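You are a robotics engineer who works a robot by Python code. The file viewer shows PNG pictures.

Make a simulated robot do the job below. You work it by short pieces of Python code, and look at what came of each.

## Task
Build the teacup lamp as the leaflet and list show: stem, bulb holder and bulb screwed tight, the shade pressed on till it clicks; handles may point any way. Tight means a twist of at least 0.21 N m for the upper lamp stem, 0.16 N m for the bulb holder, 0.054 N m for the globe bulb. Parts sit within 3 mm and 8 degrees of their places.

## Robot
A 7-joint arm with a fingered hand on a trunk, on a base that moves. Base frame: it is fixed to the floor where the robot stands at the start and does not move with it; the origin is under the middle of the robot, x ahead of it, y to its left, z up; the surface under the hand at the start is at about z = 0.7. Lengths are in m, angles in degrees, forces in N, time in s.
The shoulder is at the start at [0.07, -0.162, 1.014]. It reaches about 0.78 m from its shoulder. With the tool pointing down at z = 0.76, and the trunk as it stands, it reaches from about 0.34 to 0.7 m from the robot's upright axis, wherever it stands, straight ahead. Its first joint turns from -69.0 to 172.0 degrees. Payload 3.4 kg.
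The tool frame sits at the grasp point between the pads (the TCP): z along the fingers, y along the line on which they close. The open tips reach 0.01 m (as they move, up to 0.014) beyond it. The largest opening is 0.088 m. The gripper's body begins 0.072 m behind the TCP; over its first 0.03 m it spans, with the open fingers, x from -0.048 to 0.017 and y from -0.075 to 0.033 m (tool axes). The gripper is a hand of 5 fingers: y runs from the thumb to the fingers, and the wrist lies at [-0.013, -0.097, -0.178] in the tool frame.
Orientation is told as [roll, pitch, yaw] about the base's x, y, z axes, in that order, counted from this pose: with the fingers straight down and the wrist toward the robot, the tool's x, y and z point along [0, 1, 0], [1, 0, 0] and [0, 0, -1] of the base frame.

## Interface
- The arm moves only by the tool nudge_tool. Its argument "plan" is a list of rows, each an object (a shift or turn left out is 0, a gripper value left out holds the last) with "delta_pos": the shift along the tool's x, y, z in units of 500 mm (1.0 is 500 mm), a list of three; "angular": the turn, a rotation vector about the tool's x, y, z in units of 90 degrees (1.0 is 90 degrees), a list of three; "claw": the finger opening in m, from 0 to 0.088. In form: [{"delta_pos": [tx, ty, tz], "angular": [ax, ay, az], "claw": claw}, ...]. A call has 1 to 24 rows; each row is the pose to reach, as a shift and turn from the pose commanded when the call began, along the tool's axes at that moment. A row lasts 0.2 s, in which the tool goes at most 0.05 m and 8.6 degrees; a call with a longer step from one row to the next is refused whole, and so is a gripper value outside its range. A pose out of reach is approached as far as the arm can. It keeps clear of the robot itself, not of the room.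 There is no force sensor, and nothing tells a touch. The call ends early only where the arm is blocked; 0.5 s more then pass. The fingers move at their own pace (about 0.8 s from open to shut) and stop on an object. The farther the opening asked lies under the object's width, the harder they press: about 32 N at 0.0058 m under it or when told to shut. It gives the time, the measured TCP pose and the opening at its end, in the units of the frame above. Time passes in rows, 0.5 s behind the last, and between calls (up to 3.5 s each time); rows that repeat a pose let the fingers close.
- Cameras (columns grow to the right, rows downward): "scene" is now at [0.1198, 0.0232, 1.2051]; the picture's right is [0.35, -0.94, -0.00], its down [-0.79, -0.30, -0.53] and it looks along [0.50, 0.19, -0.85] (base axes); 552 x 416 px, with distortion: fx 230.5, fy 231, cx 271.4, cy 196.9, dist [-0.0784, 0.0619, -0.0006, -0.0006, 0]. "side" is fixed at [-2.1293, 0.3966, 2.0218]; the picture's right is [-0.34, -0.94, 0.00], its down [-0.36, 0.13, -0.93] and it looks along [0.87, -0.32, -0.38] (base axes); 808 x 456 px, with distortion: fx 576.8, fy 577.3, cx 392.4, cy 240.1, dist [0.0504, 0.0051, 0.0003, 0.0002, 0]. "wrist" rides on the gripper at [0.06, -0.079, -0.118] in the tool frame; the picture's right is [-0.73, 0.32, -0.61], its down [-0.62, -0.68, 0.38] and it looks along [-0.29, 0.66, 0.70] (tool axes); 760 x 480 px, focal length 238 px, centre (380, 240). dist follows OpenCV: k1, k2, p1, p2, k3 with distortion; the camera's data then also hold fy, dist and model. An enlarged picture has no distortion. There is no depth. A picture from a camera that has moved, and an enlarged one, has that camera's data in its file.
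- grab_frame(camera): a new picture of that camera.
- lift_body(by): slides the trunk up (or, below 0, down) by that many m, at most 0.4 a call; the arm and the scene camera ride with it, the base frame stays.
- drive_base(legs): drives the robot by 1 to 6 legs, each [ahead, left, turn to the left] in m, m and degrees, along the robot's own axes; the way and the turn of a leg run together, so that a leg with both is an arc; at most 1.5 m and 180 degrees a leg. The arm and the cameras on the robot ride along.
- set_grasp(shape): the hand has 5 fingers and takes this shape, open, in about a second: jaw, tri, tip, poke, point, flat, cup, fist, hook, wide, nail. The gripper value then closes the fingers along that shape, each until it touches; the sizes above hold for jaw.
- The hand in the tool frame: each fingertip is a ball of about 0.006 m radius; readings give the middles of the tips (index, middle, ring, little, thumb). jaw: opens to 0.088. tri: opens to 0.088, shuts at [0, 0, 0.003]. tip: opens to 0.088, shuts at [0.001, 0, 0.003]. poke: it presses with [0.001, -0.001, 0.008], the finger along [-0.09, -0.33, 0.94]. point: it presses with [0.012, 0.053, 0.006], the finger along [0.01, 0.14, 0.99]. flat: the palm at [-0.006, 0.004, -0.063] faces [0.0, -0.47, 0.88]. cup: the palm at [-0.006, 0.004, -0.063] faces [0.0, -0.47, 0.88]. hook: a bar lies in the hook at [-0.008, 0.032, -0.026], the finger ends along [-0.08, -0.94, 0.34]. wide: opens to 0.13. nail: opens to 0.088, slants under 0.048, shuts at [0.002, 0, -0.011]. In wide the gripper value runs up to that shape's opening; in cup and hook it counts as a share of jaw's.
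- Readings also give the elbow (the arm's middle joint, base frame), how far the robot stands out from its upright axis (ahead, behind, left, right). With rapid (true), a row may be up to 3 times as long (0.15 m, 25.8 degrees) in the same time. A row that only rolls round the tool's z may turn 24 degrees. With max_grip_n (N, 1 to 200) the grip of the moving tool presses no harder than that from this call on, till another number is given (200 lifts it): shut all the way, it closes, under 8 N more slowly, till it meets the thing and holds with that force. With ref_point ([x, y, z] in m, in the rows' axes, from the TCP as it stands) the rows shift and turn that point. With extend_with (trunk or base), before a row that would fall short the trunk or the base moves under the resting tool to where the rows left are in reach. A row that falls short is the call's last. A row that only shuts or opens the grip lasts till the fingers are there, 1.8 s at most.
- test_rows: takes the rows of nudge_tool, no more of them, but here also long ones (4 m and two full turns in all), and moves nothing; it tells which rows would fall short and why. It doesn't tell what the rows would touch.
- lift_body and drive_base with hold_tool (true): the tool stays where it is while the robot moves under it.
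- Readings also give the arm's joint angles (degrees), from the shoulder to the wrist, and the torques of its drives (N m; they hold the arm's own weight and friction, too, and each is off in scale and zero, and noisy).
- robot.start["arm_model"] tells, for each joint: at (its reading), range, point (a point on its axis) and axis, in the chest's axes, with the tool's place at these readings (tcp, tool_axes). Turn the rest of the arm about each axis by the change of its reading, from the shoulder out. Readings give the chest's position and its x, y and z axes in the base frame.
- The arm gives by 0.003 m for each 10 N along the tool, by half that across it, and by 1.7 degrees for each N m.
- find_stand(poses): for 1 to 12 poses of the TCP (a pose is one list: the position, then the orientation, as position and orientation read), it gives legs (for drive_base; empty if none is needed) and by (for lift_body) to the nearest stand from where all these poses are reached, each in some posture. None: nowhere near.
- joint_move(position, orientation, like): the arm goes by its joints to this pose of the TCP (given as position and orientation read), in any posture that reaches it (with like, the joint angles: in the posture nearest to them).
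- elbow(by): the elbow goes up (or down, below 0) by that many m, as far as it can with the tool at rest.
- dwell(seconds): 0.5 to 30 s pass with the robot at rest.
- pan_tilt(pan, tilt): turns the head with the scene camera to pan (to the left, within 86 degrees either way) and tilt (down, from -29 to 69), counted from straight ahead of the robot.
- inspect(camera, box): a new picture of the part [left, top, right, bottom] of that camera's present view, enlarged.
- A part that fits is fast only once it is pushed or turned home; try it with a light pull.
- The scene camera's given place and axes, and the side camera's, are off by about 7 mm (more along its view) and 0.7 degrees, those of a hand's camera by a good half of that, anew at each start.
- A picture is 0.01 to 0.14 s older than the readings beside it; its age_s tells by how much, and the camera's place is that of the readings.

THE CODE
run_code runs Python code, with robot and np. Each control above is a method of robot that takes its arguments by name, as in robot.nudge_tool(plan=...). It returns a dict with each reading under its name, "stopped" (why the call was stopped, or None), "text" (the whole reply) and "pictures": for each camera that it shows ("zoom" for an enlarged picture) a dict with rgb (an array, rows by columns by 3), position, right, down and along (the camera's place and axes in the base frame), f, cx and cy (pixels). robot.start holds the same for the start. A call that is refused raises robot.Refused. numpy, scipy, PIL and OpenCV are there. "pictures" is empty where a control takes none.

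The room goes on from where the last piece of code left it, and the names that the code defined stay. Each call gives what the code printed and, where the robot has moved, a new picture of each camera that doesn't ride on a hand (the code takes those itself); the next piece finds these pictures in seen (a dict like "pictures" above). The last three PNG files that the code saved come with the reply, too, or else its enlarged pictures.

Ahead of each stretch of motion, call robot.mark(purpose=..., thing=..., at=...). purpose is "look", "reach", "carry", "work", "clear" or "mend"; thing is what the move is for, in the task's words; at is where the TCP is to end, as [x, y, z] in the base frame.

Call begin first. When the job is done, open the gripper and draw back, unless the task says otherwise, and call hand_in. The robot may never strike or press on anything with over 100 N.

Request:
begin()

```text
The code runs in /workdir/runs/start0.
time: 0.0
position: [0.5583, -0.3312, 0.9101]
orientation: [0.1, 0.0, 0.0]
grip_width: 0.0875
shape: jaw
fingertips: [[0.0055, 0.0485, 0.0027], [-0.0089, 0.0499, 0.0032], [-0.0229, 0.0492, 0.0009], [-0.0362, 0.0482, -0.016], [0.0, -0.0499, 0.0007]]
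joint angles: [73.4, 61.6, -50.7, 92.3, 66.6, -80.9, 24.1]
joint torques: [12.8, 1.06, 4.75, 0.47, -0.1, 0.45, 0.22]
elbow: [0.2335, -0.4211, 0.9817]
trunk travel left (down, up): [-0.5, 0.44]
robot x, y, heading: [0.0009, -0.0019, -0.0]
stands out: [0.623, 0.261, 0.261, 0.496]
chest position: [0.0008, -0.0026, 1.0132]
chest axes: [[1.0, 0.0, -0.0007], [0.0, 1.0, 0.0022], [0.0007, -0.0022, 1.0]]
head pan, tilt: [20.6, 57.7]
at 0 s; pictures: scene, side
```

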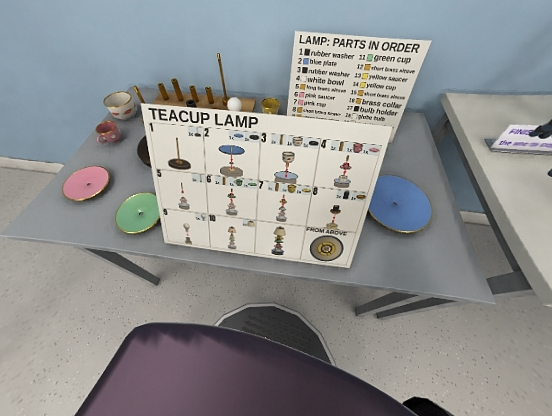

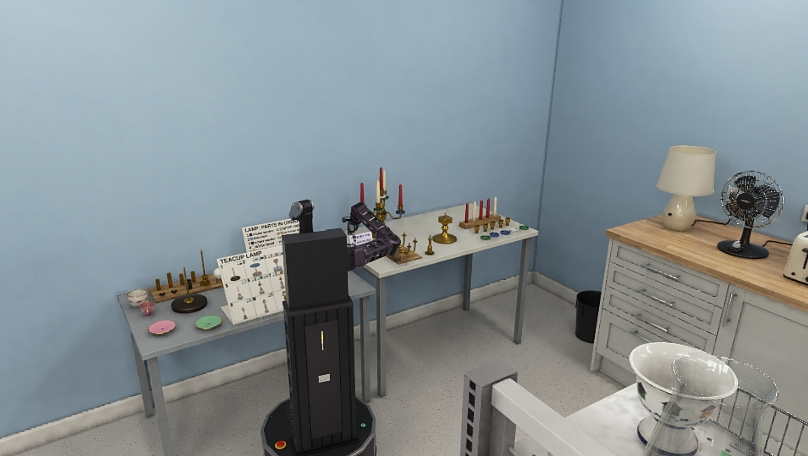

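```python
from PIL import Image
import cv2, json
print(robot.start.keys())
print(robot.start['arm_model'])
def save(p,name):
    Image.fromarray(p['rgb']).save(name)
r=robot.inspect(camera='scene',box=[135,95,275,200]); save(r['pictures']['zoom'],'a.png'); print(r['text'])
r=robot.inspect(camera='scene',box=[260,110,400,215]); save(r['pictures']['zoom'],'b.png')
r=robot.inspect(camera='scene',box=[285,25,440,140]); save(r['pictures']['zoom'],'c.png')
print({k:v for k,v in r['pictures']['zoom'].items() if k!='rgb'}, r['pictures']['zoom']['rgb'].shape)
```

```text
dict_keys(['stopped', 'text', 'time', 'position', 'orientation', 'grip_width', 'shape', 'fingertips', 'joint angles', 'joint torques', 'elbow', 'trunk travel left (down, up)', 'robot x, y, heading', 'stands out', 'chest position', 'chest axes', 'head pan, tilt', 'pictures', 'arm_model'])
{'at': [73.36, 61.55, -50.74, 92.31, 66.63, -80.93, 24.12], 'range': [[-66.0, 170.0], [-23.0, 147.0], [-147.0, 147.0], [2.0, 144.0], [-164.0, 164.0], [-81.0, 81.0], [-172.0, 172.0]], 'point': [[0.0693, -0.0929, 0.0003], [0.0693, -0.1595, 0.0004], [0.1116, -0.241, -0.012], [0.2341, -0.4206, -0.0293], [0.316, -0.4115, 0.0021], [0.4606, -0.3396, 0.076], [0.4937, -0.3398, 0.0321]], 'axis': [[0.0, -1.0, 0.0022], [-0.2857, -0.0021, -0.9583], [0.4565, -0.8796, -0.1342], [-0.3121, -0.2995, 0.9016], [0.8141, 0.4048, 0.4163], [0.3257, -0.9119, 0.2499], [0.603, -0.0032, -0.7977]], 'slides': [False, False, False, False, False, False, False], 'tcp': [0.5577, -0.3277, -0.1017], 'tool_axes': [[0.0003, 1.0, -0.0038], [1.0, -0.0003, 0.0015], [0.0015, -0.0038, -1.0]]}
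3.85 times; it has an f, cx and cy of its own
{'position': array([0.1198, 0.0232, 1.2051]), 'right': array([ 0.3516, -0.9361, -0.0023]), 'down': array([-0.7918, -0.2961, -0.5343]), 'along': array([ 0.4995,  0.1897, -0.8453]), 'f': 798.2, 'cx': -47.4, 'cy': 611.4, 'age_s': 0.029} (417, 552, 3)
at 0 s; pictures: a.png, b.png, c.png
```

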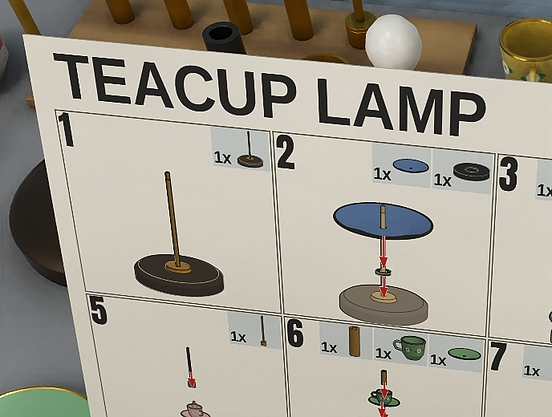

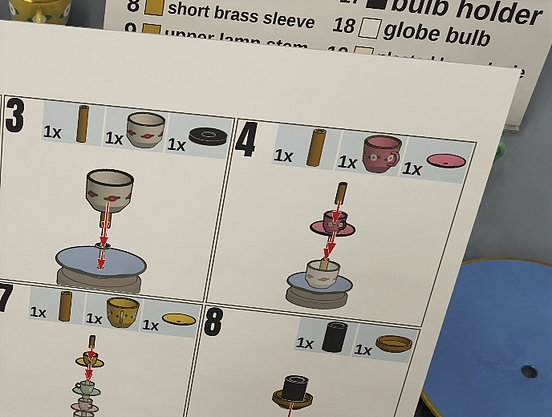

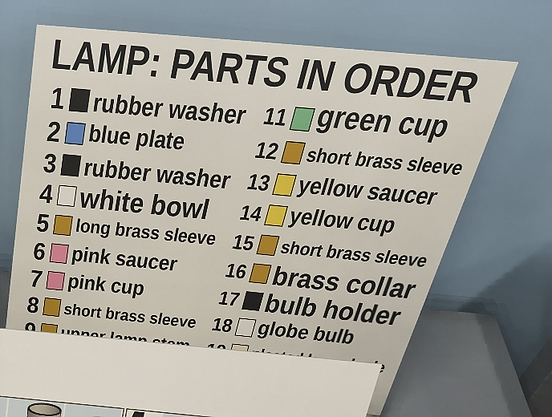

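```python
def zoom(cam,box,name=None):
    r=robot.inspect(camera=cam,box=box); p=r['pictures']['zoom']
    if name: save(p,name)
    return p
def mosaic(ps,name,cols=2,scale=1):
    ims=[p['rgb'] if isinstance(p,dict) else p for p in ps]
    h=max(i.shape[0] for i in ims); w=max(i.shape[1] for i in ims)
    rows=(len(ims)+cols-1)//cols
    M=np.zeros((h*rows,w*cols,3),np.uint8)
    for k,i in enumerate(ims):
        M[(k//cols)*h:(k//cols)*h+i.shape[0],(k%cols)*w:(k%cols)*w+i.shape[1]]=i
    if scale!=1: M=cv2.resize(M,None,fx=scale,fy=scale,interpolation=cv2.INTER_CUBIC)
    Image.fromarray(M).save(name)
ps=[zoom('scene',b) for b in ([145,115,237,184],[215,122,307,191],[290,130,382,199],[150,160,242,229])]
mosaic(ps,'a.png')
ps=[zoom('scene',b) for b in ([225,170,317,239],[285,180,377,249],[160,195,252,264],[245,205,337,274])]
mosaic(ps,'b.png')
ps=[zoom('scene',b) for b in ([290,205,382,274],[55,80,175,170],[130,45,290,125],[55,150,195,250])]
mosaic(ps,'c.png')
```

```text
at 0 s; pictures: a.png, b.png, c.png
```

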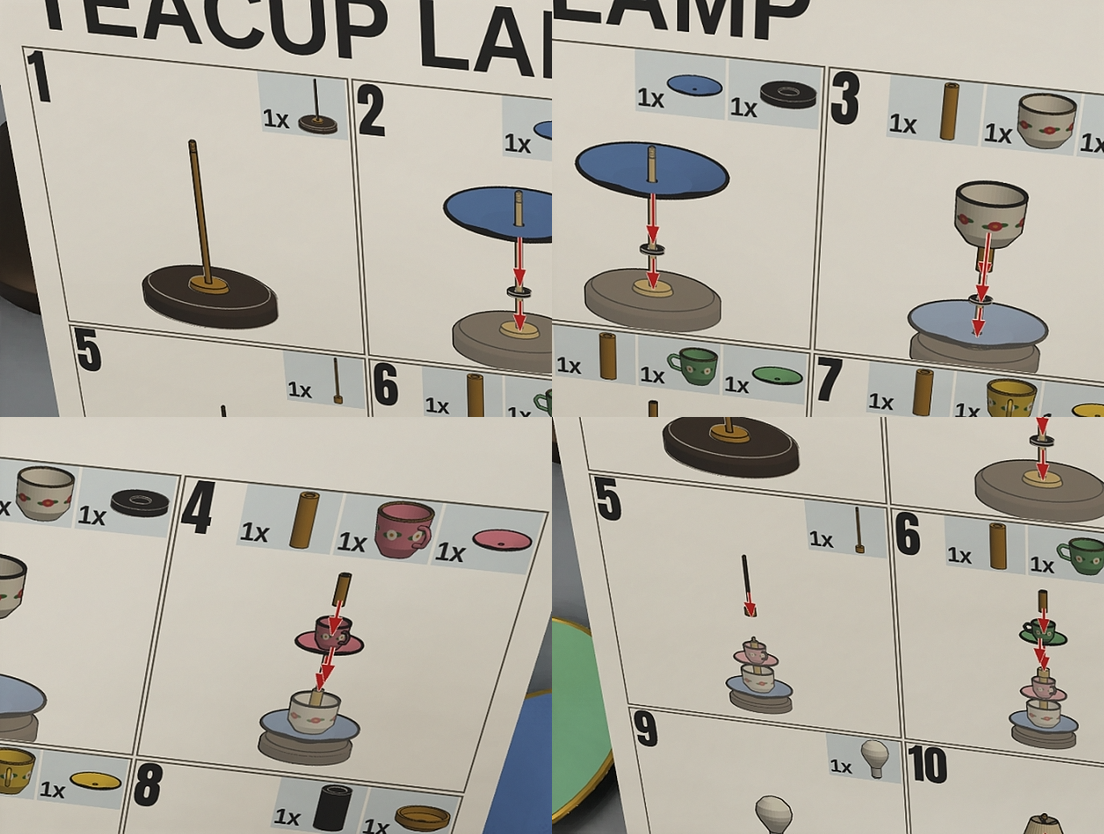

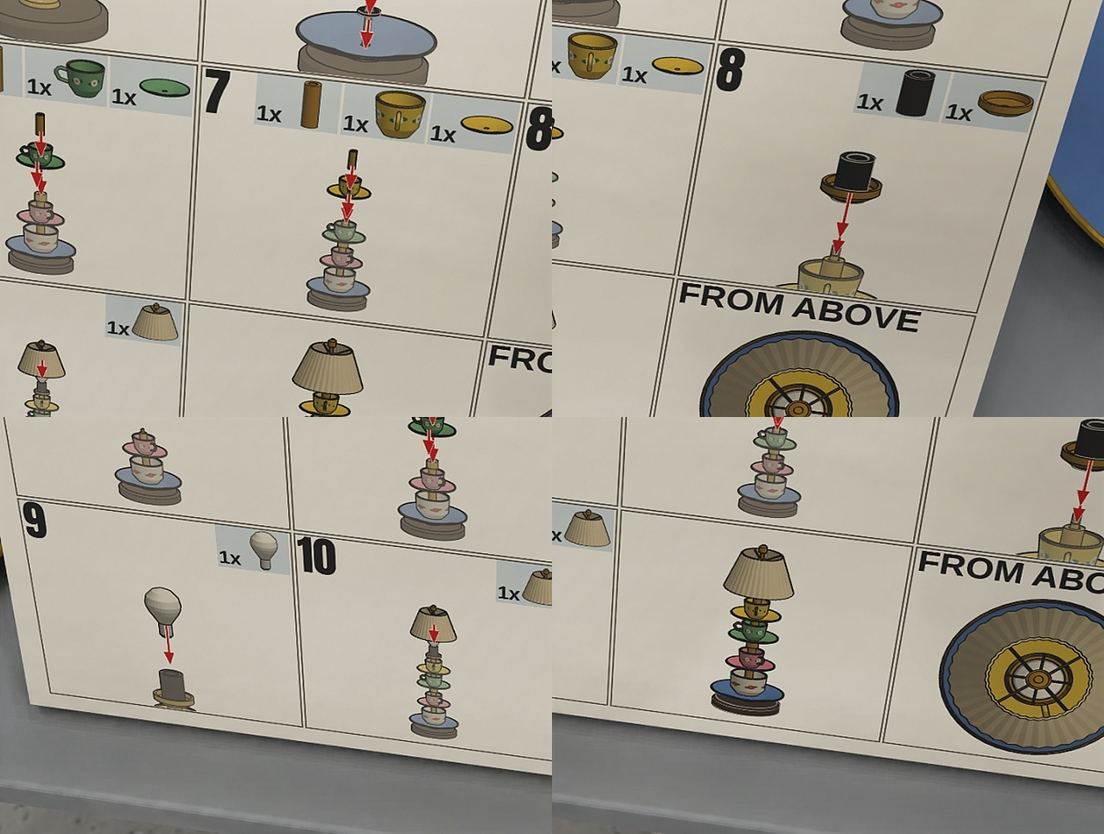

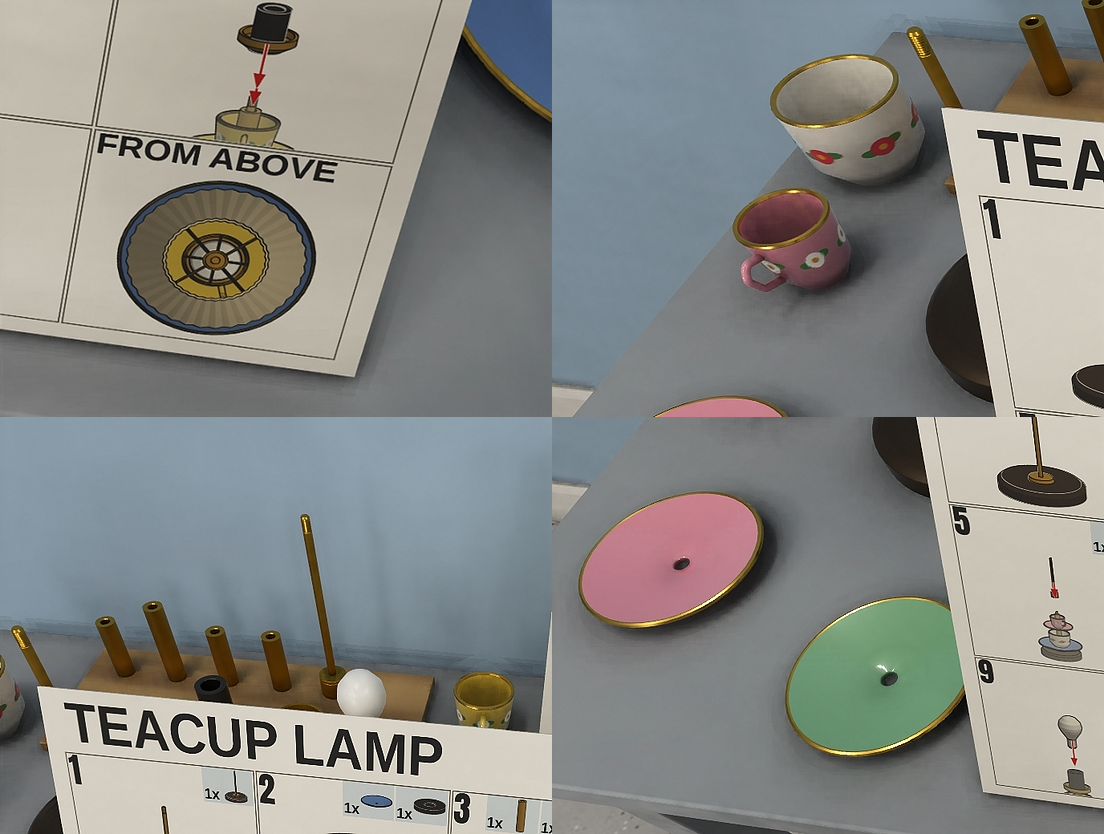

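```python
zoom('side',[110,235,250,345],'a.png')
zoom('side',[200,195,400,335],'b.png')
zoom('side',[330,150,550,300],'c.png')
```

```text
at 0 s; pictures: a.png, b.png, c.png
```

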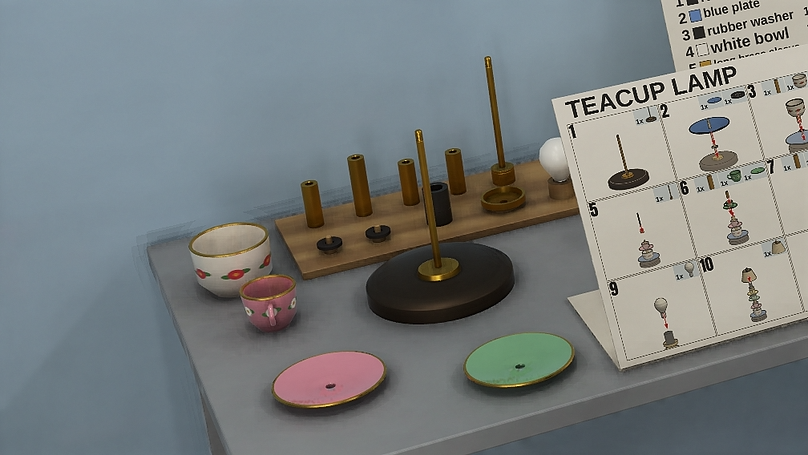

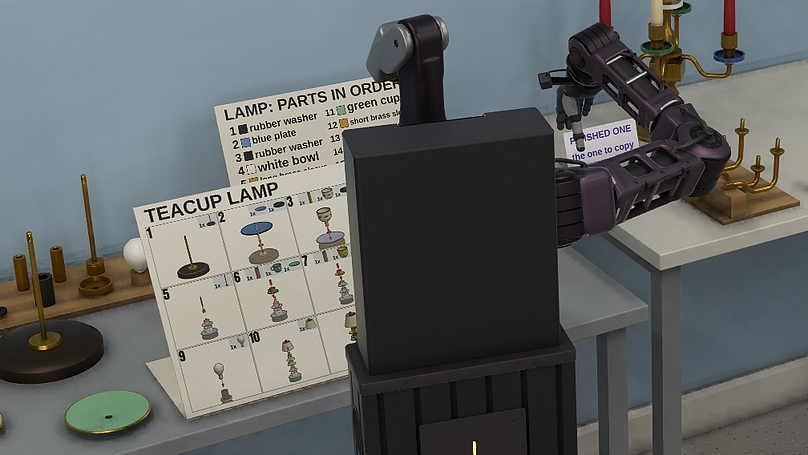

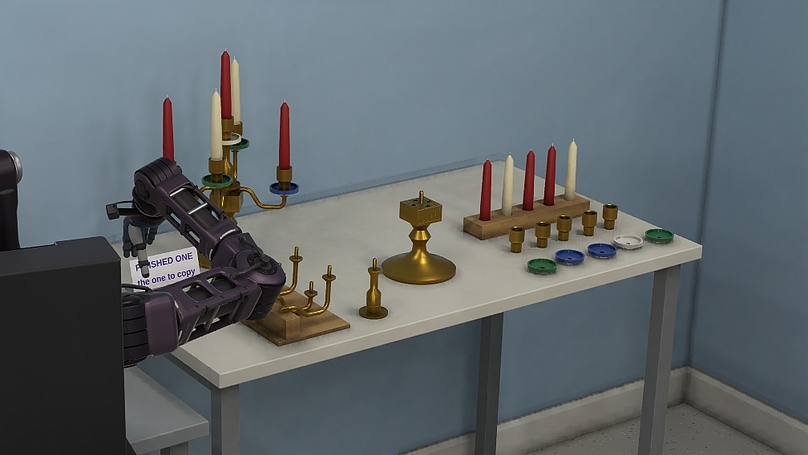

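```python
from scipy.spatial.transform import Rotation as Rot
S=robot.start['pictures']
for k in S: print(k,{a:b for a,b in S[k].items() if a!='rgb'})
def camR(p): return np.array([p['right'],p['down'],p['along']],float).T  # cam->world
def Kd(p):
    K=np.array([[p['f'],0,p['cx']],[0,p.get('fy',p['f']),p['cy']],[0,0,1.]])
    d=np.array(p.get('dist',[0,0,0,0,0]),float)
    return K,d
def ray(p,uv):
    K,d=Kd(p)
    n=cv2.undistortPoints(np.array([[uv]],float),K,d)[0,0]
    v=camR(p)@np.array([n[0],n[1],1.]); return np.array(p['position'],float),v/np.linalg.norm(v)
def onz(p,uv,z):
    o,v=ray(p,uv); return o+v*(z-o[2])/v[2]
def proj(p,X):
    X=np.atleast_2d(np.array(X,float)); K,d=Kd(p)
    Xc=(X-np.array(p['position']))@camR(p)
    uv,_=cv2.projectPoints(Xc,np.zeros(3),np.zeros(3),K,d); return uv[:,0,:]
def tri(obs):
    A=np.zeros((3,3));b=np.zeros(3);rs=[ray(p,uv) for p,uv in obs]
    for o,v in rs:
        M=np.eye(3)-np.outer(v,v);A+=M;b+=M@o
    X=np.linalg.solve(A,b)
    return X,[float(np.linalg.norm(np.cross(X-o,v))) for o,v in rs]
np.set_printoptions(precision=4,suppress=True,linewidth=150)
zs=zoom('side',[110,235,250,345]); zc1=zoom('scene',[55,80,175,170]); zc2=zoom('scene',[130,45,290,125]); zc3=zoom('scene',[55,150,195,250])
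print('stem top',tri([(zs,(419,130)),(zc1,(915-552,29))]))
print('upper stem top',tri([(zs,(488,58)),(zc2,(305,516-417))]))
print('pink saucer hole',tri([(zs,(330,386)),(zc3,(681-552,564-417))]))
print('green saucer hole',tri([(zs,(519,367)),(zc3,(888-552,679-417))]))
for n,a,b in [('s1',(309,182),(106,621)),('s2',(356,157),(152,606)),('s3',(406,161),(215,631)),('s4',(453,151),(270,635))]:
    print(n,tri([(zs,a),(zc2,(b[0],b[1]-417))]))
sc=S['scene']
for n,uv in [('table FL',(0,235)),('table FR',(495,302)),('table BR',(423,113)),('table BL',(129,87)),('leaf BL',(164,243)),('leaf BR',(350,267)),('blue',(399,207))]:
    print(n,onz(sc,uv,0.7))
print('leaf TL',tri([(S['side'],(216,259)),(sc,(141,103))]))
print('list TL',tri([(S['side'],(242,227)),(sc,(295,31))]))
```

```text
scene {'position': array([0.1198, 0.0232, 1.2051]), 'right': array([ 0.3516, -0.9361, -0.0023]), 'down': array([-0.7918, -0.2961, -0.5343]), 'along': array([ 0.4995,  0.1897, -0.8453]), 'f': 230.5, 'cx': 271.4, 'cy': 196.9, 'fy': 231.0, 'dist': array([-0.0784,  0.0619, -0.0006, -0.0006,  0.    ]), 'model': 'radial', 'age_s': 0.029}
wrist {'position': array([ 0.4796, -0.2713,  1.0272]), 'right': array([ 0.3235, -0.7267,  0.606 ]), 'down': array([-0.6816, -0.6231, -0.3835]), 'along': array([ 0.6562, -0.2891, -0.697 ]), 'f': 237.7, 'cx': 380.0, 'cy': 240.0, 'age_s': 0.03}
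side {'position': array([-2.1293,  0.3966,  2.0218]), 'right': array([-0.3416, -0.9398,  0.    ]), 'down': array([-0.3556,  0.1293, -0.9256]), 'along': array([ 0.87  , -0.3162, -0.3784]), 'f': 576.8, 'cx': 392.4, 'cy': 240.1, 'fy': 577.3, 'dist': array([0.0504, 0.0051, 0.0003, 0.0002, 0.    ]), 'model': 'radial', 'age_s': 0.018}
stem top (array([0.4523, 0.468 , 0.9141]), [0.003798584227320104, 0.0037985842273202766])
upper stem top (array([0.6758, 0.3847, 0.8968]), [0.002021495515567035, 0.002021495515567099])
pink saucer hole (array([0.2698, 0.5898, 0.719 ]), [0.0068103620921811615, 0.006810362092181125])
green saucer hole (array([0.2461, 0.4031, 0.7178]), [0.008760803939054979, 0.008760803939055099])
s1 (array([0.6429, 0.6013, 0.7838]), [0.0023564094107160405, 0.0023564094107163236])
s2 (array([0.6503, 0.5467, 0.8045]), [0.0029343751640696918, 0.002934375164069724])
s3 (array([0.66  , 0.4932, 0.7864]), [0.0031384292465028545, 0.003138429246502511])
s4 (array([0.6681, 0.4397, 0.7882]), [0.004135200313622113, 0.004135200313621846])
table FL [0.0983 0.6914 0.7   ]
table FR [ 0.3415 -0.3756  0.7   ]
table BR [ 0.9239 -0.2356  0.7   ]
table BL [0.6932 0.8242 0.7   ]
leaf BL [0.2112 0.3269 0.7   ]
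leaf BR [ 0.3083 -0.0896  0.7   ]
blue [ 0.5043 -0.1812  0.7   ]
leaf TL (array([0.345 , 0.3316, 0.9758]), [0.004277238072929574, 0.004277238072929448])
list TL (array([0.6825, 0.1786, 0.9798]), [0.002276219217449966, 0.0022762192174494186])
at 0 s; pictures: 021_zoom.png, 022_zoom.png, 023_zoom.png
```

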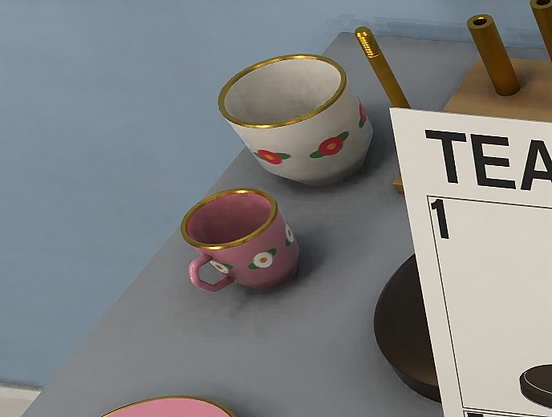

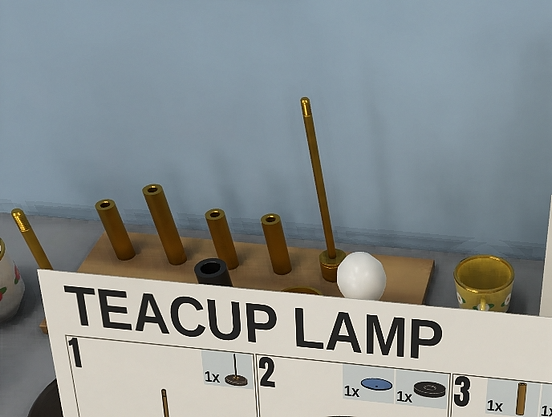

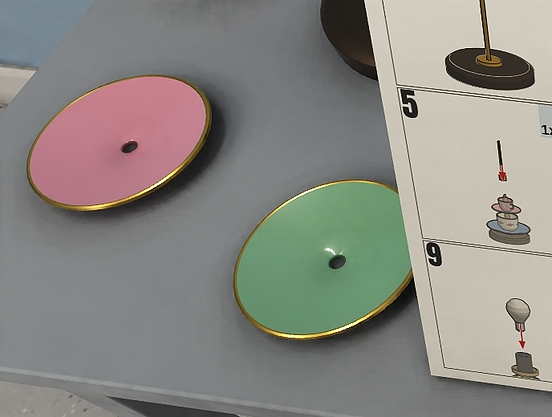

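```python
r=robot.grab_frame(camera='wrist'); save(r['pictures']['wrist'],'a.png')
zb=zoom('scene',[350,140,480,250],'b.png')
zoom('scene',[180,270,400,416],'c.png')
```

```text
at 0 s; pictures: a.png, b.png, c.png
```

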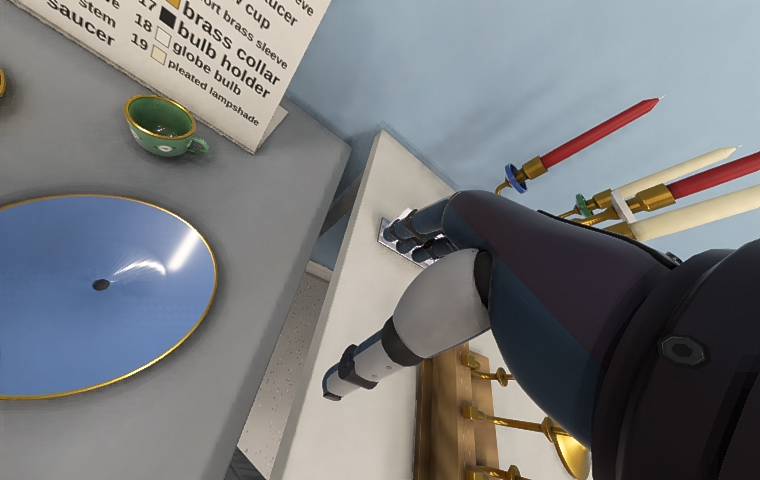

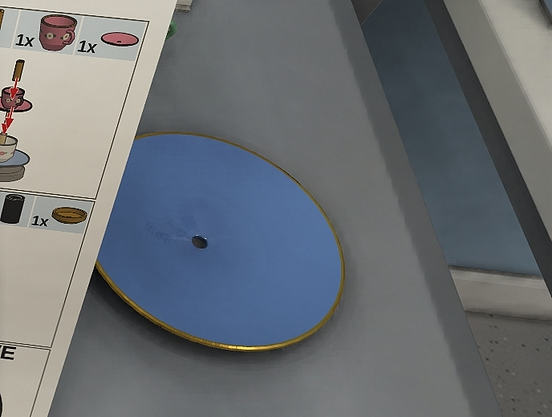

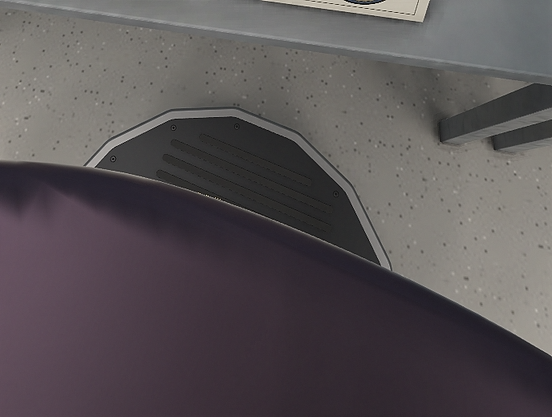

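```python
import pickle
W0=r['pictures']['wrist']
pics0=dict(zs=zs,zc1=zc1,zc2=zc2,zc3=zc3,zb=zb,W0=W0)
zl0=zoom('side',[110,235,250,345])
robot.mark(purpose='look',thing='lamp parts behind the leaflet',at=[0.558,-0.331,1.21])
st=robot.lift_body(by=0.30)
print(st['text'])
```

```text
time: 3.8
position: [0.5595, -0.3319, 1.2095]
orientation: [0.2, 0.0, 0.0]
grip_width: 0.0875
shape: jaw
fingertips: [[0.0055, 0.0485, 0.0027], [-0.0089, 0.0499, 0.0032], [-0.0229, 0.0492, 0.0009], [-0.0362, 0.0482, -0.016], [0.0, -0.0499, 0.0007]]
joint angles: [72.0, 61.4, -49.5, 92.6, 66.1, -81.0, 24.1]
joint torques: [12.01, 1.32, 4.83, 1.0, -0.27, 0.41, 0.2]
elbow: [0.2329, -0.425, 1.2829]
trunk travel left (down, up): [-0.8, 0.14]
robot x, y, heading: [0.0009, -0.0019, -0.0]
stands out: [0.623, 0.261, 0.261, 0.496]
chest position: [0.0004, -0.004, 1.3167]
chest axes: [[1.0, 0.0, -0.0007], [0.0, 1.0, 0.0021], [0.0007, -0.0021, 1.0]]
head pan, tilt: [20.6, 57.7]
at 4 s; pictures: scene, side, 027_zoom.png
```

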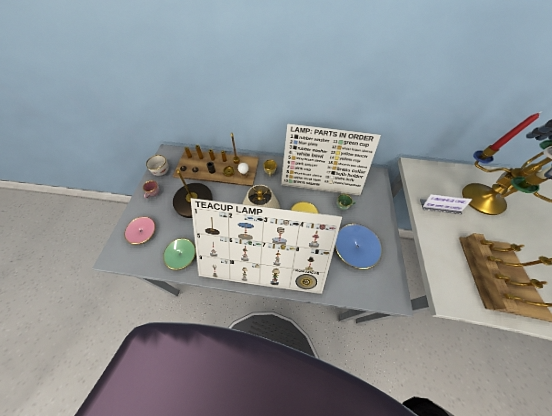

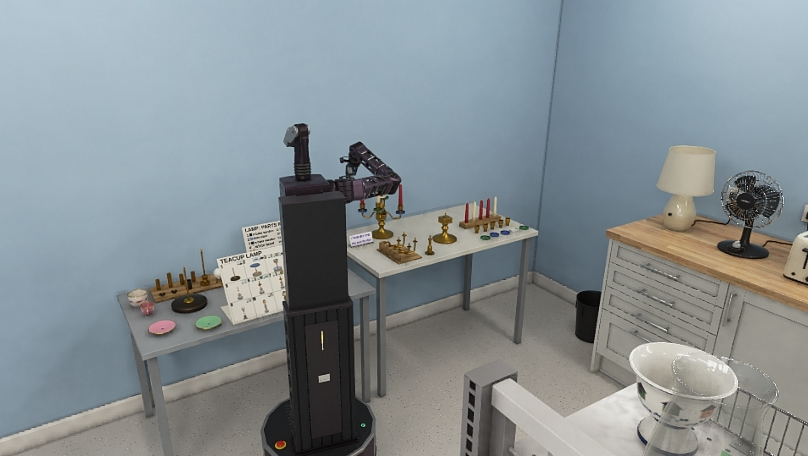

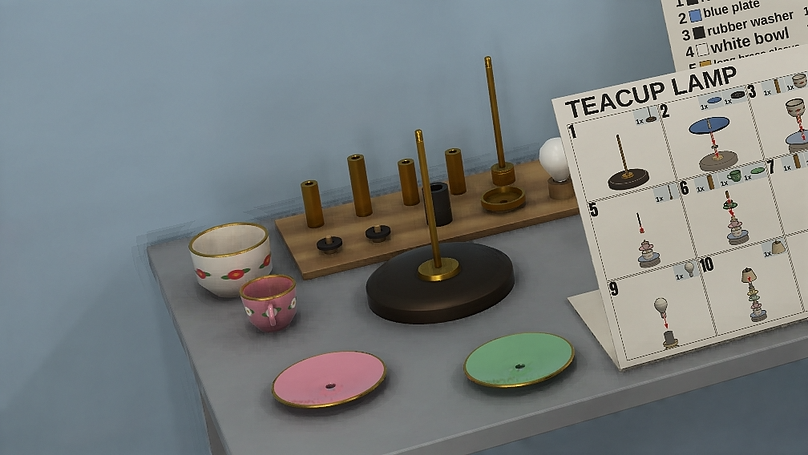

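```python
P1={}
P1['a']=zoom('scene',[135,130,227,199]);P1['b']=zoom('scene',[195,128,287,197]);P1['c']=zoom('scene',[230,160,322,229]);P1['d']=zoom('scene',[300,180,400,275])
mosaic([P1[k] for k in 'abcd'],'a.png')
P1['e']=zoom('scene',[115,195,215,275]);P1['f']=zoom('scene',[275,118,385,200]);P1['g']=zoom('scene',[150,160,242,229]);P1['h']=zoom('scene',[185,190,350,300])
mosaic([P1[k] for k in 'efgh'],'b.png')
P1['full']=seen['scene']
r=robot.grab_frame(camera='wrist'); P1['w']=r['pictures']['wrist']; save(P1['w'],'c.png')
for k in 'abcdefgh': print(k,P1[k]['rgb'].shape)
```

```text
a (417, 552, 3)
b (417, 552, 3)
c (417, 552, 3)
d (417, 552, 3)
e (417, 552, 3)
f (417, 552, 3)
g (417, 552, 3)
h (417, 552, 3)
at 4 s; pictures: a.png, b.png, c.png
```

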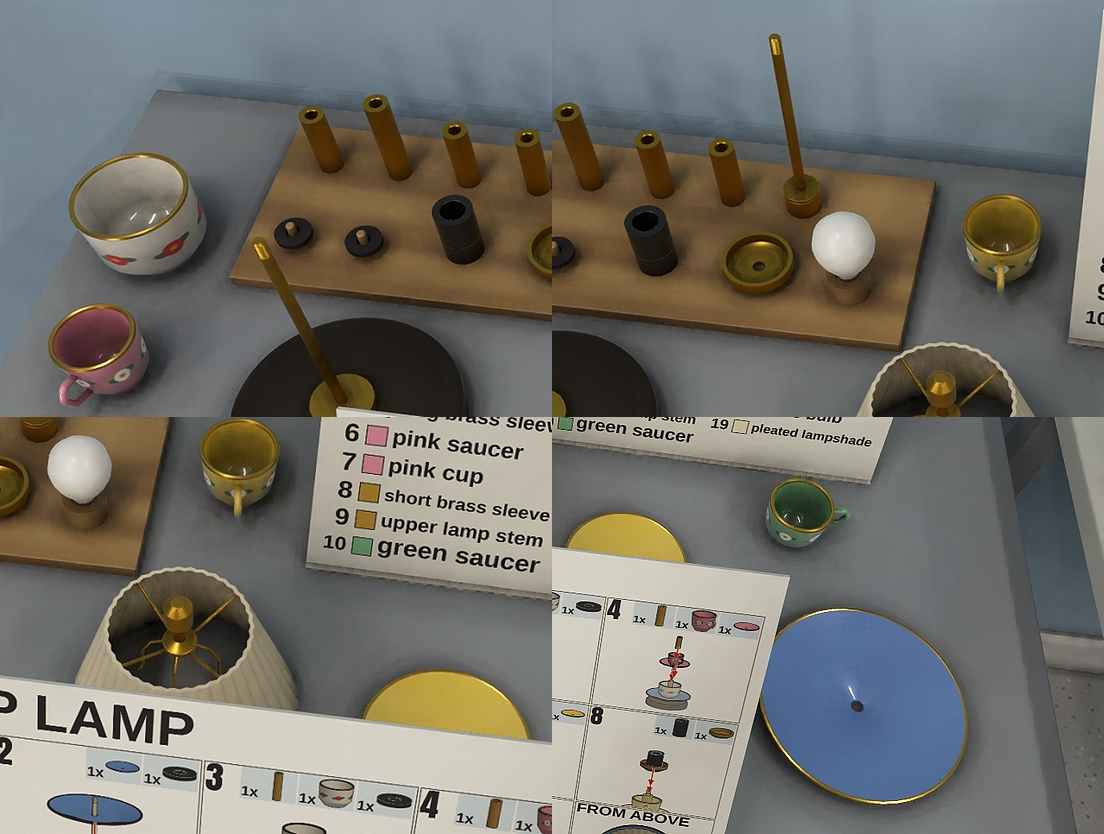

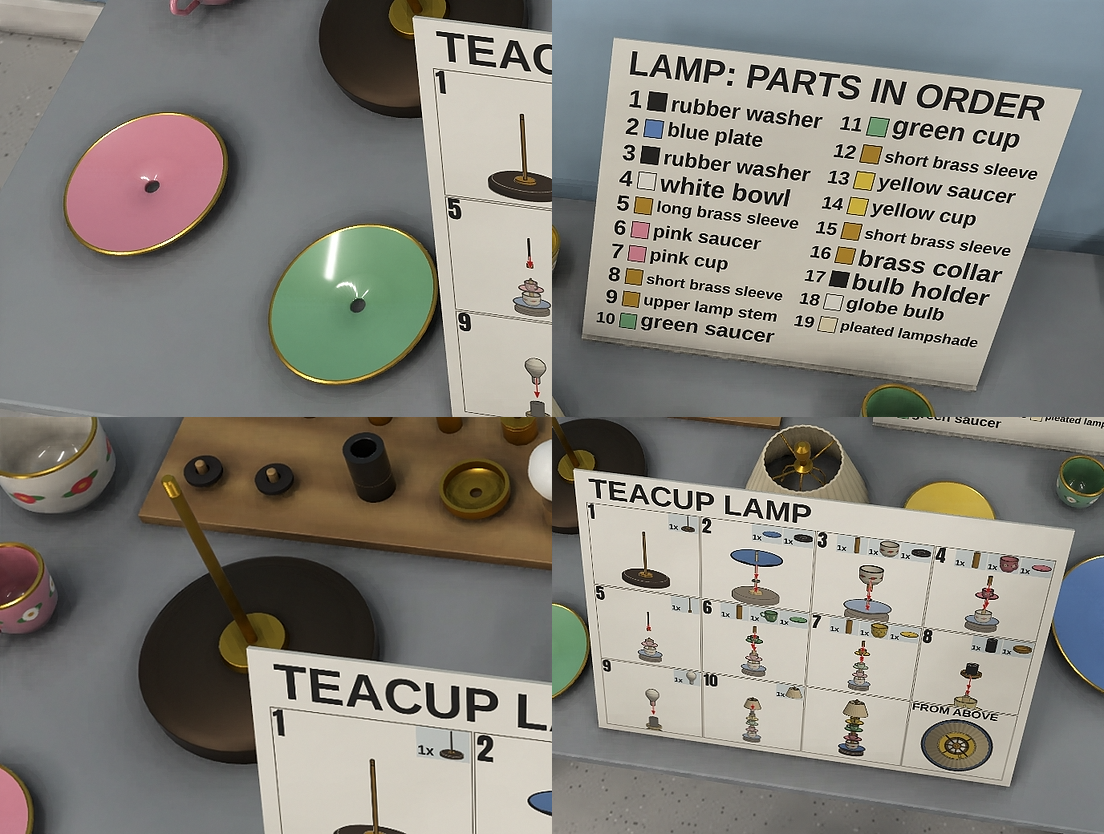

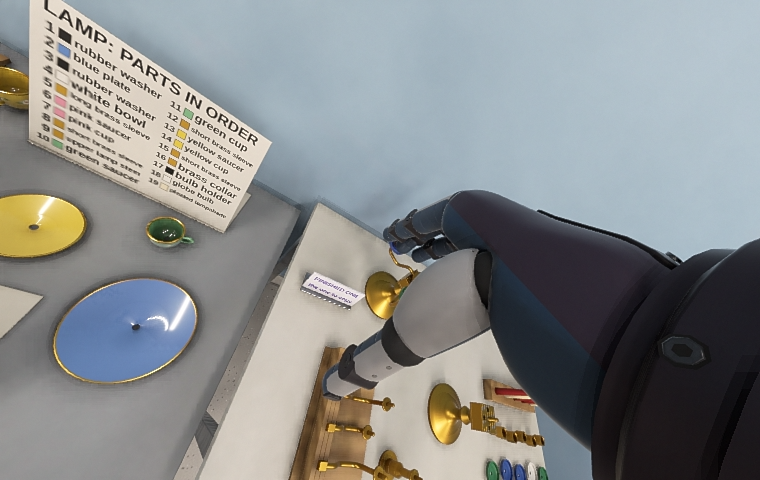

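```python
from scipy.optimize import least_squares
def circ_pts(c,r,n=200,R=None):
    t=np.linspace(0,2*np.pi,n,endpoint=False)
    L=np.c_[r*np.cos(t),r*np.sin(t),0*t]
    if R is not None: L=L@R.T
    return np.array(c)+L
def fit_circ_z(p,uvs,z):
    X=np.array([onz(p,uv,z) for uv in uvs])[:,:2]
    A=np.c_[2*X,np.ones(len(X))];b=(X**2).sum(1);s=np.linalg.lstsq(A,b,rcond=None)[0]
    r=np.sqrt(s[2]+s[0]**2+s[1]**2);return s[:2],r,np.std(np.linalg.norm(X-s[:2],axis=1))
def fit_circ(obs,x0):
    def f(x):
        out=[]
        for p,uvs in obs:
            X=np.array([onz(p,uv,x[2]) for uv in uvs])[:,:2]
            out+=list(np.linalg.norm(X-x[:2],axis=1)-x[3])
        return out
    s=least_squares(f,x0);return s.x,np.std(s.fun)
print('stem top',tri([(P1['a'],(259,240)),(zc1,(362,29)),(zs,(419,130))]), tri([(P1['a'],(259,240)),(zc1,(362,29))]))
print('ustem top',tri([(P1['b'],(774-552,37)),(zc2,(305,99)),(zs,(488,58))]),tri([(P1['b'],(774-552,37)),(zc2,(305,99))]))
for n,a,b,c in [('s1',(309,182),(106,204),(311,112)),('s2',(356,157),(152,189),(376,101)),('s3',(406,161),(215,214),(455,127)),('s4',(453,151),(270,218),(526,135))]:
    print(n,tri([(zs,a),(zc2,b),(P1['a'],c)]),tri([(zc2,b),(P1['a'],c)]))
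print('w1 peg',tri([(zs,(329,237)),(P1['a'],(291,226))]))
print('w2 peg',tri([(zs,(377,226)),(P1['a'],(362,234))]))
print('holder top',tri([(zs,(436,187)),(P1['a'],(452,209)),(zc2,(211,268))]))
print('collar',tri([(zs,(503,195)),(P1['b'],(759-552,259))]))
print('bulb c',tri([(P1['b'],(843-552,242)),(zc2,(361,276))]))
print('blue hole',tri([(P1['d'],(857-552,706-417)),(zb,(200,242)),(W0,(101,285)),(P1['w'],(135,327))]))
print('pink hole',tri([(P1['e'],(152,186)),(zc3,(129,147)),(zs,(330,386))]))
print('green hole',tri([(P1['e'],(357,305)),(zc3,(337,261)),(zs,(519,367))]))
print('pink rim',fit_circ([(P1['e'],[(63,205),(105,255),(228,160),(185,112),(105,135),(190,230)]),(zc3,[(26,167),(80,211),(212,120),(160,74),(70,103),(170,181)]),(zs,[(272,388),(386,368),(330,352),(330,406)])],[.27,.59,.72,.06]))
print('green rim',fit_circ([(P1['e'],[(268,320),(330,384),(439,285),(375,225),(305,250),(400,357)]),(zc3,[(233,280),(300,338),(360,180),(280,206),(380,305)]),(zs,[(464,367),(575,353),(520,334),(520,386)])],[.25,.4,.72,.06]))
print('blue rim',fit_circ([(P1['d'],[(968-552,720-417),(880-552,803-417),(760-552,700-417),(845-552,608-417),(925-552,640-417),(800-552,770-417)]),(zb,[(344,270),(250,350),(170,131),(280,172),(150,322)]),(W0,[(217,270),(90,194),(0,399),(150,365)])],[.5,-.18,.72,.1]))
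print('bowl rim',fit_circ([(P1['a'],[(69,207),(190,185),(140,152),(115,242),(88,170),(170,221)]),(zc1,[(218,102),(347,76),(305,54),(262,128)]),(zs,[(189,247),(270,234),(232,222),(230,259)])],[.55,.7,.76,.05]))
print('pink cup rim',fit_circ([(P1['a'],[(48,348),(136,332),(100,303),(85,376)]),(zc1,[(180,229),(279,208),(245,188),(215,251)]),(zs,[(240,292),(297,283),(270,274),(268,300)])],[.45,.65,.76,.03]))
print('yellow cup rim',fit_circ([(P1['b'],[(963-552,224),(1042-552,226),(1003-552,194),(1002-552,256)]),(zc2,[(454,273),(514,275),(485,255),(483,292)])],[.68,.22,.76,.03]))
print('green cup rim',fit_circ([(P1['d'],[(768-552,505-417),(835-552,505-417),(800-552,478-417),(803-552,532-417)]),(W0,[(123,107),(197,127),(150,95),(170,139)])],[.66,-.12,.76,.03]))
print('yellow saucer',fit_circ([(P1['c'],[(363,720-417),(440,670-417),(528,738-417),(500,689-417),(390,686-417)]),(P1['w'],[(87,221),(30,194),(20,258),(65,248)])],[.56,.05,.72,.06]))
print('shade top',fit_circ_z(P1['c'],[(107,630-417),(255,630-417),(182,567-417),(178,689-417)],0.82))
print('base',fit_circ([(P1['g'],[(139,665-417),(376,630-417),(280,556-417),(230,750-417)]),(zs,[(366,283),(513,269),(440,242),(440,309)])],[.45,.46,.72,.09]))
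```

```text
stem top (array([0.4551, 0.4732, 0.9161]), [0.009772500427907735, 0.0010464536107541648, 0.00906570001932209]) (array([0.4707, 0.4956, 0.9014]), [0.0018677284232764906, 0.0018677284232764422])
ustem top (array([0.6864, 0.3912, 0.8962]), [0.01087947346016886, 0.0027267293694551577, 0.00878213104305783]) (array([0.7173, 0.4141, 0.8756]), [0.0020666040411614958, 0.0020666040411614706])
s1 (array([0.6462, 0.6061, 0.7857]), [0.007652727208288501, 0.002360452459233915, 0.00992325936784182]) (array([0.6728, 0.6374, 0.7613]), [0.0021883497735497508, 0.0021883497735499975])
s2 (array([0.656 , 0.5521, 0.8056]), [0.008542028489023492, 0.0017007932132498541, 0.010095530821893408]) (array([0.6831, 0.5808, 0.7826]), [0.001403008953346939, 0.0014030089533470845])
s3 (array([0.6674, 0.4991, 0.7866]), [0.009201743534302517, 0.0018957235079085728, 0.010728440828586625]) (array([0.6975, 0.5278, 0.7604]), [0.0014567490524978405, 0.0014567490524980604])
s4 (array([0.6772, 0.4461, 0.7877]), [0.010498497811002863, 0.0012733500963762585, 0.011254102846683385]) (array([0.7073, 0.472 , 0.7627]), [0.001742288112010753, 0.0017422881120108362])
w1 peg (array([0.57  , 0.5902, 0.7491]), [0.009329991673466298, 0.009329991673466178])
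w2 peg (array([0.5819, 0.5382, 0.7483]), [0.009606873964886138, 0.009606873964886008])
holder top (array([0.6057, 0.4694, 0.7765]), [0.010478803622552673, 0.011006732917627543, 0.0005530143715169639])
collar (array([0.6243, 0.3968, 0.7444]), [0.010569159327807429, 0.010569159327807274])
bulb c (array([0.6499, 0.3462, 0.7686]), [0.0017654105024255224, 0.0017654105024254457])
blue hole (array([ 0.5113, -0.1708,  0.6959]), [0.00281254084461418, 0.0018986501479261592, 0.0014939233324280903, 0.001205960022375506])
pink hole (array([0.27  , 0.5939, 0.7213]), [0.008922723387653025, 0.003308719793205434, 0.01112944826578691])
green hole (array([0.2471, 0.4078, 0.7191]), [0.009268774610936307, 0.004963786733251522, 0.01331187964328106])
pink rim (array([0.2715, 0.6004, 0.725 , 0.0574]), np.float64(0.007325854861121567))
green rim (array([0.2492, 0.4134, 0.7221, 0.0566]), np.float64(0.0084784331656859))
blue rim (array([ 0.5113, -0.1705,  0.7081,  0.087 ]), np.float64(0.002335183967598807))
bowl rim (array([0.5427, 0.6989, 0.7727, 0.0437]), np.float64(0.008483836760016345))
pink cup rim (array([0.434 , 0.6539, 0.7606, 0.0307]), np.float64(0.007043450661711621))
yellow cup rim (array([0.7191, 0.2544, 0.7483, 0.0284]), np.float64(0.0010591049077506012))
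green cup rim (array([ 0.6667, -0.0808,  0.7392,  0.0305]), np.float64(0.004297442323256854))
yellow saucer (array([0.5695, 0.0543, 0.7021, 0.0559]), np.float64(0.0027150330410374126))
shade top (array([0.5214, 0.2176]), np.float64(0.04362264290768385), np.float64(0.00042702724933481236))
base (array([0.4572, 0.4771, 0.7294, 0.0806]), np.float64(0.008524090837873106))
at 4 s; pictures: none, as the robot has not moved
```

```python
import time, os
print(os.cpu_count())
AM=robot.start['arm_model']
Q0=np.radians(AM['at']);QR=np.radians(AM['range']);PT=np.array(AM['point']);AX=np.array(AM['axis']);AX/=np.linalg.norm(AX,axis=1)[:,None]
TCP0=np.array(AM['tcp']);TA0=np.array(AM['tool_axes']).T
u_,_,v_=np.linalg.svd(TA0);TA0=u_@v_
def rodr(a,t):
    K=np.array([[0,-a[2],a[1]],[a[2],0,-a[0]],[-a[1],a[0],0]]);return np.eye(3)+np.sin(t)*K+(1-np.cos(t))*K@K
def fk(q):
    R=np.eye(3);t=np.zeros(3);P=[];A=[]
    for i in range(7):
        P.append(R@PT[i]+t);A.append(R@AX[i])
        Ri=rodr(AX[i],q[i]-Q0[i]);t=t+R@(PT[i]-Ri@PT[i]);R=R@Ri
    return R@TCP0+t,R@TA0,np.array(P),np.array(A)
R0=np.array([[0,1,0],[1,0,0],[0,0,-1.]]).T
def rpy2R(o): return Rot.from_euler('xyz',o,degrees=True).as_matrix()@R0
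def R2rpy(R): return Rot.from_matrix(R@R0.T).as_euler('xyz',degrees=True)
p,R,P,A=fk(np.radians(st['joint angles']))
print(p+np.array(st['chest position']),R2rpy(R),P)
p,R,P,A=fk(np.zeros(7));print('zero',p,R,P,A,sep='\n')
p,R,P,A=fk(Q0);print('in tool frame',(P-p)@R,A@R,sep='\n')
zoom('side',[260,110,420,230],'a.png')
zoom('side',[230,280,430,456],'b.png')
ps=[zoom('wrist',b) for b in ([310,180,520,410],[370,190,496,270])]
mosaic(ps,'c.png',cols=1)
```

```text
2
[ 0.5577 -0.3313  1.2114] [-0.164  -0.0543 -0.0116] [[ 0.0693 -0.0929  0.0003]
 [ 0.0693 -0.1595  0.0004]
 [ 0.1115 -0.2409 -0.0131]
 [ 0.2338 -0.4204 -0.0329]
 [ 0.3158 -0.4112 -0.0016]
 [ 0.4603 -0.3394  0.0725]
 [ 0.4934 -0.3396  0.0285]]
zero
[ 0.0401 -0.1486 -0.7698]
[[-0.      0.799  -0.6014]
 [ 1.     -0.0013 -0.0018]
 [-0.0022 -0.6014 -0.7989]]
[[ 0.0693 -0.0929  0.0003]
 [ 0.0693 -0.1595  0.0004]
 [ 0.0693 -0.1597 -0.0922]
 [ 0.098  -0.1602 -0.3084]
 [ 0.0695 -0.1604 -0.3919]
 [ 0.0696 -0.1608 -0.5695]
 [ 0.0696 -0.1609 -0.6244]]
[[ 0.     -1.      0.0022]
 [-1.      0.     -0.0007]
 [ 0.0007 -0.0023 -1.    ]
 [-0.0001 -1.      0.0023]
 [ 0.0006 -0.0023 -1.    ]
 [-0.     -1.      0.0023]
 [ 0.0005 -0.0022 -1.    ]]
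in tool frame
[[ 0.2343 -0.4883 -0.1036]
 [ 0.1677 -0.4883 -0.1035]
 [ 0.0862 -0.446  -0.0907]
 [-0.0933 -0.3235 -0.0725]
 [-0.0843 -0.2415 -0.1038]
 [-0.0126 -0.0968 -0.1778]
 [-0.0126 -0.0638 -0.1338]]
[[-1.      0.0003  0.0016]
 [ 0.0015 -0.2871  0.9579]
 [-0.8789  0.4565  0.1382]
 [-0.303  -0.3107 -0.9009]
 [ 0.4035  0.8146 -0.4166]
 [-0.9127  0.3263 -0.2459]
 [ 0.      0.6018  0.7986]]
at 4 s; pictures: a.png, b.png, c.png
```

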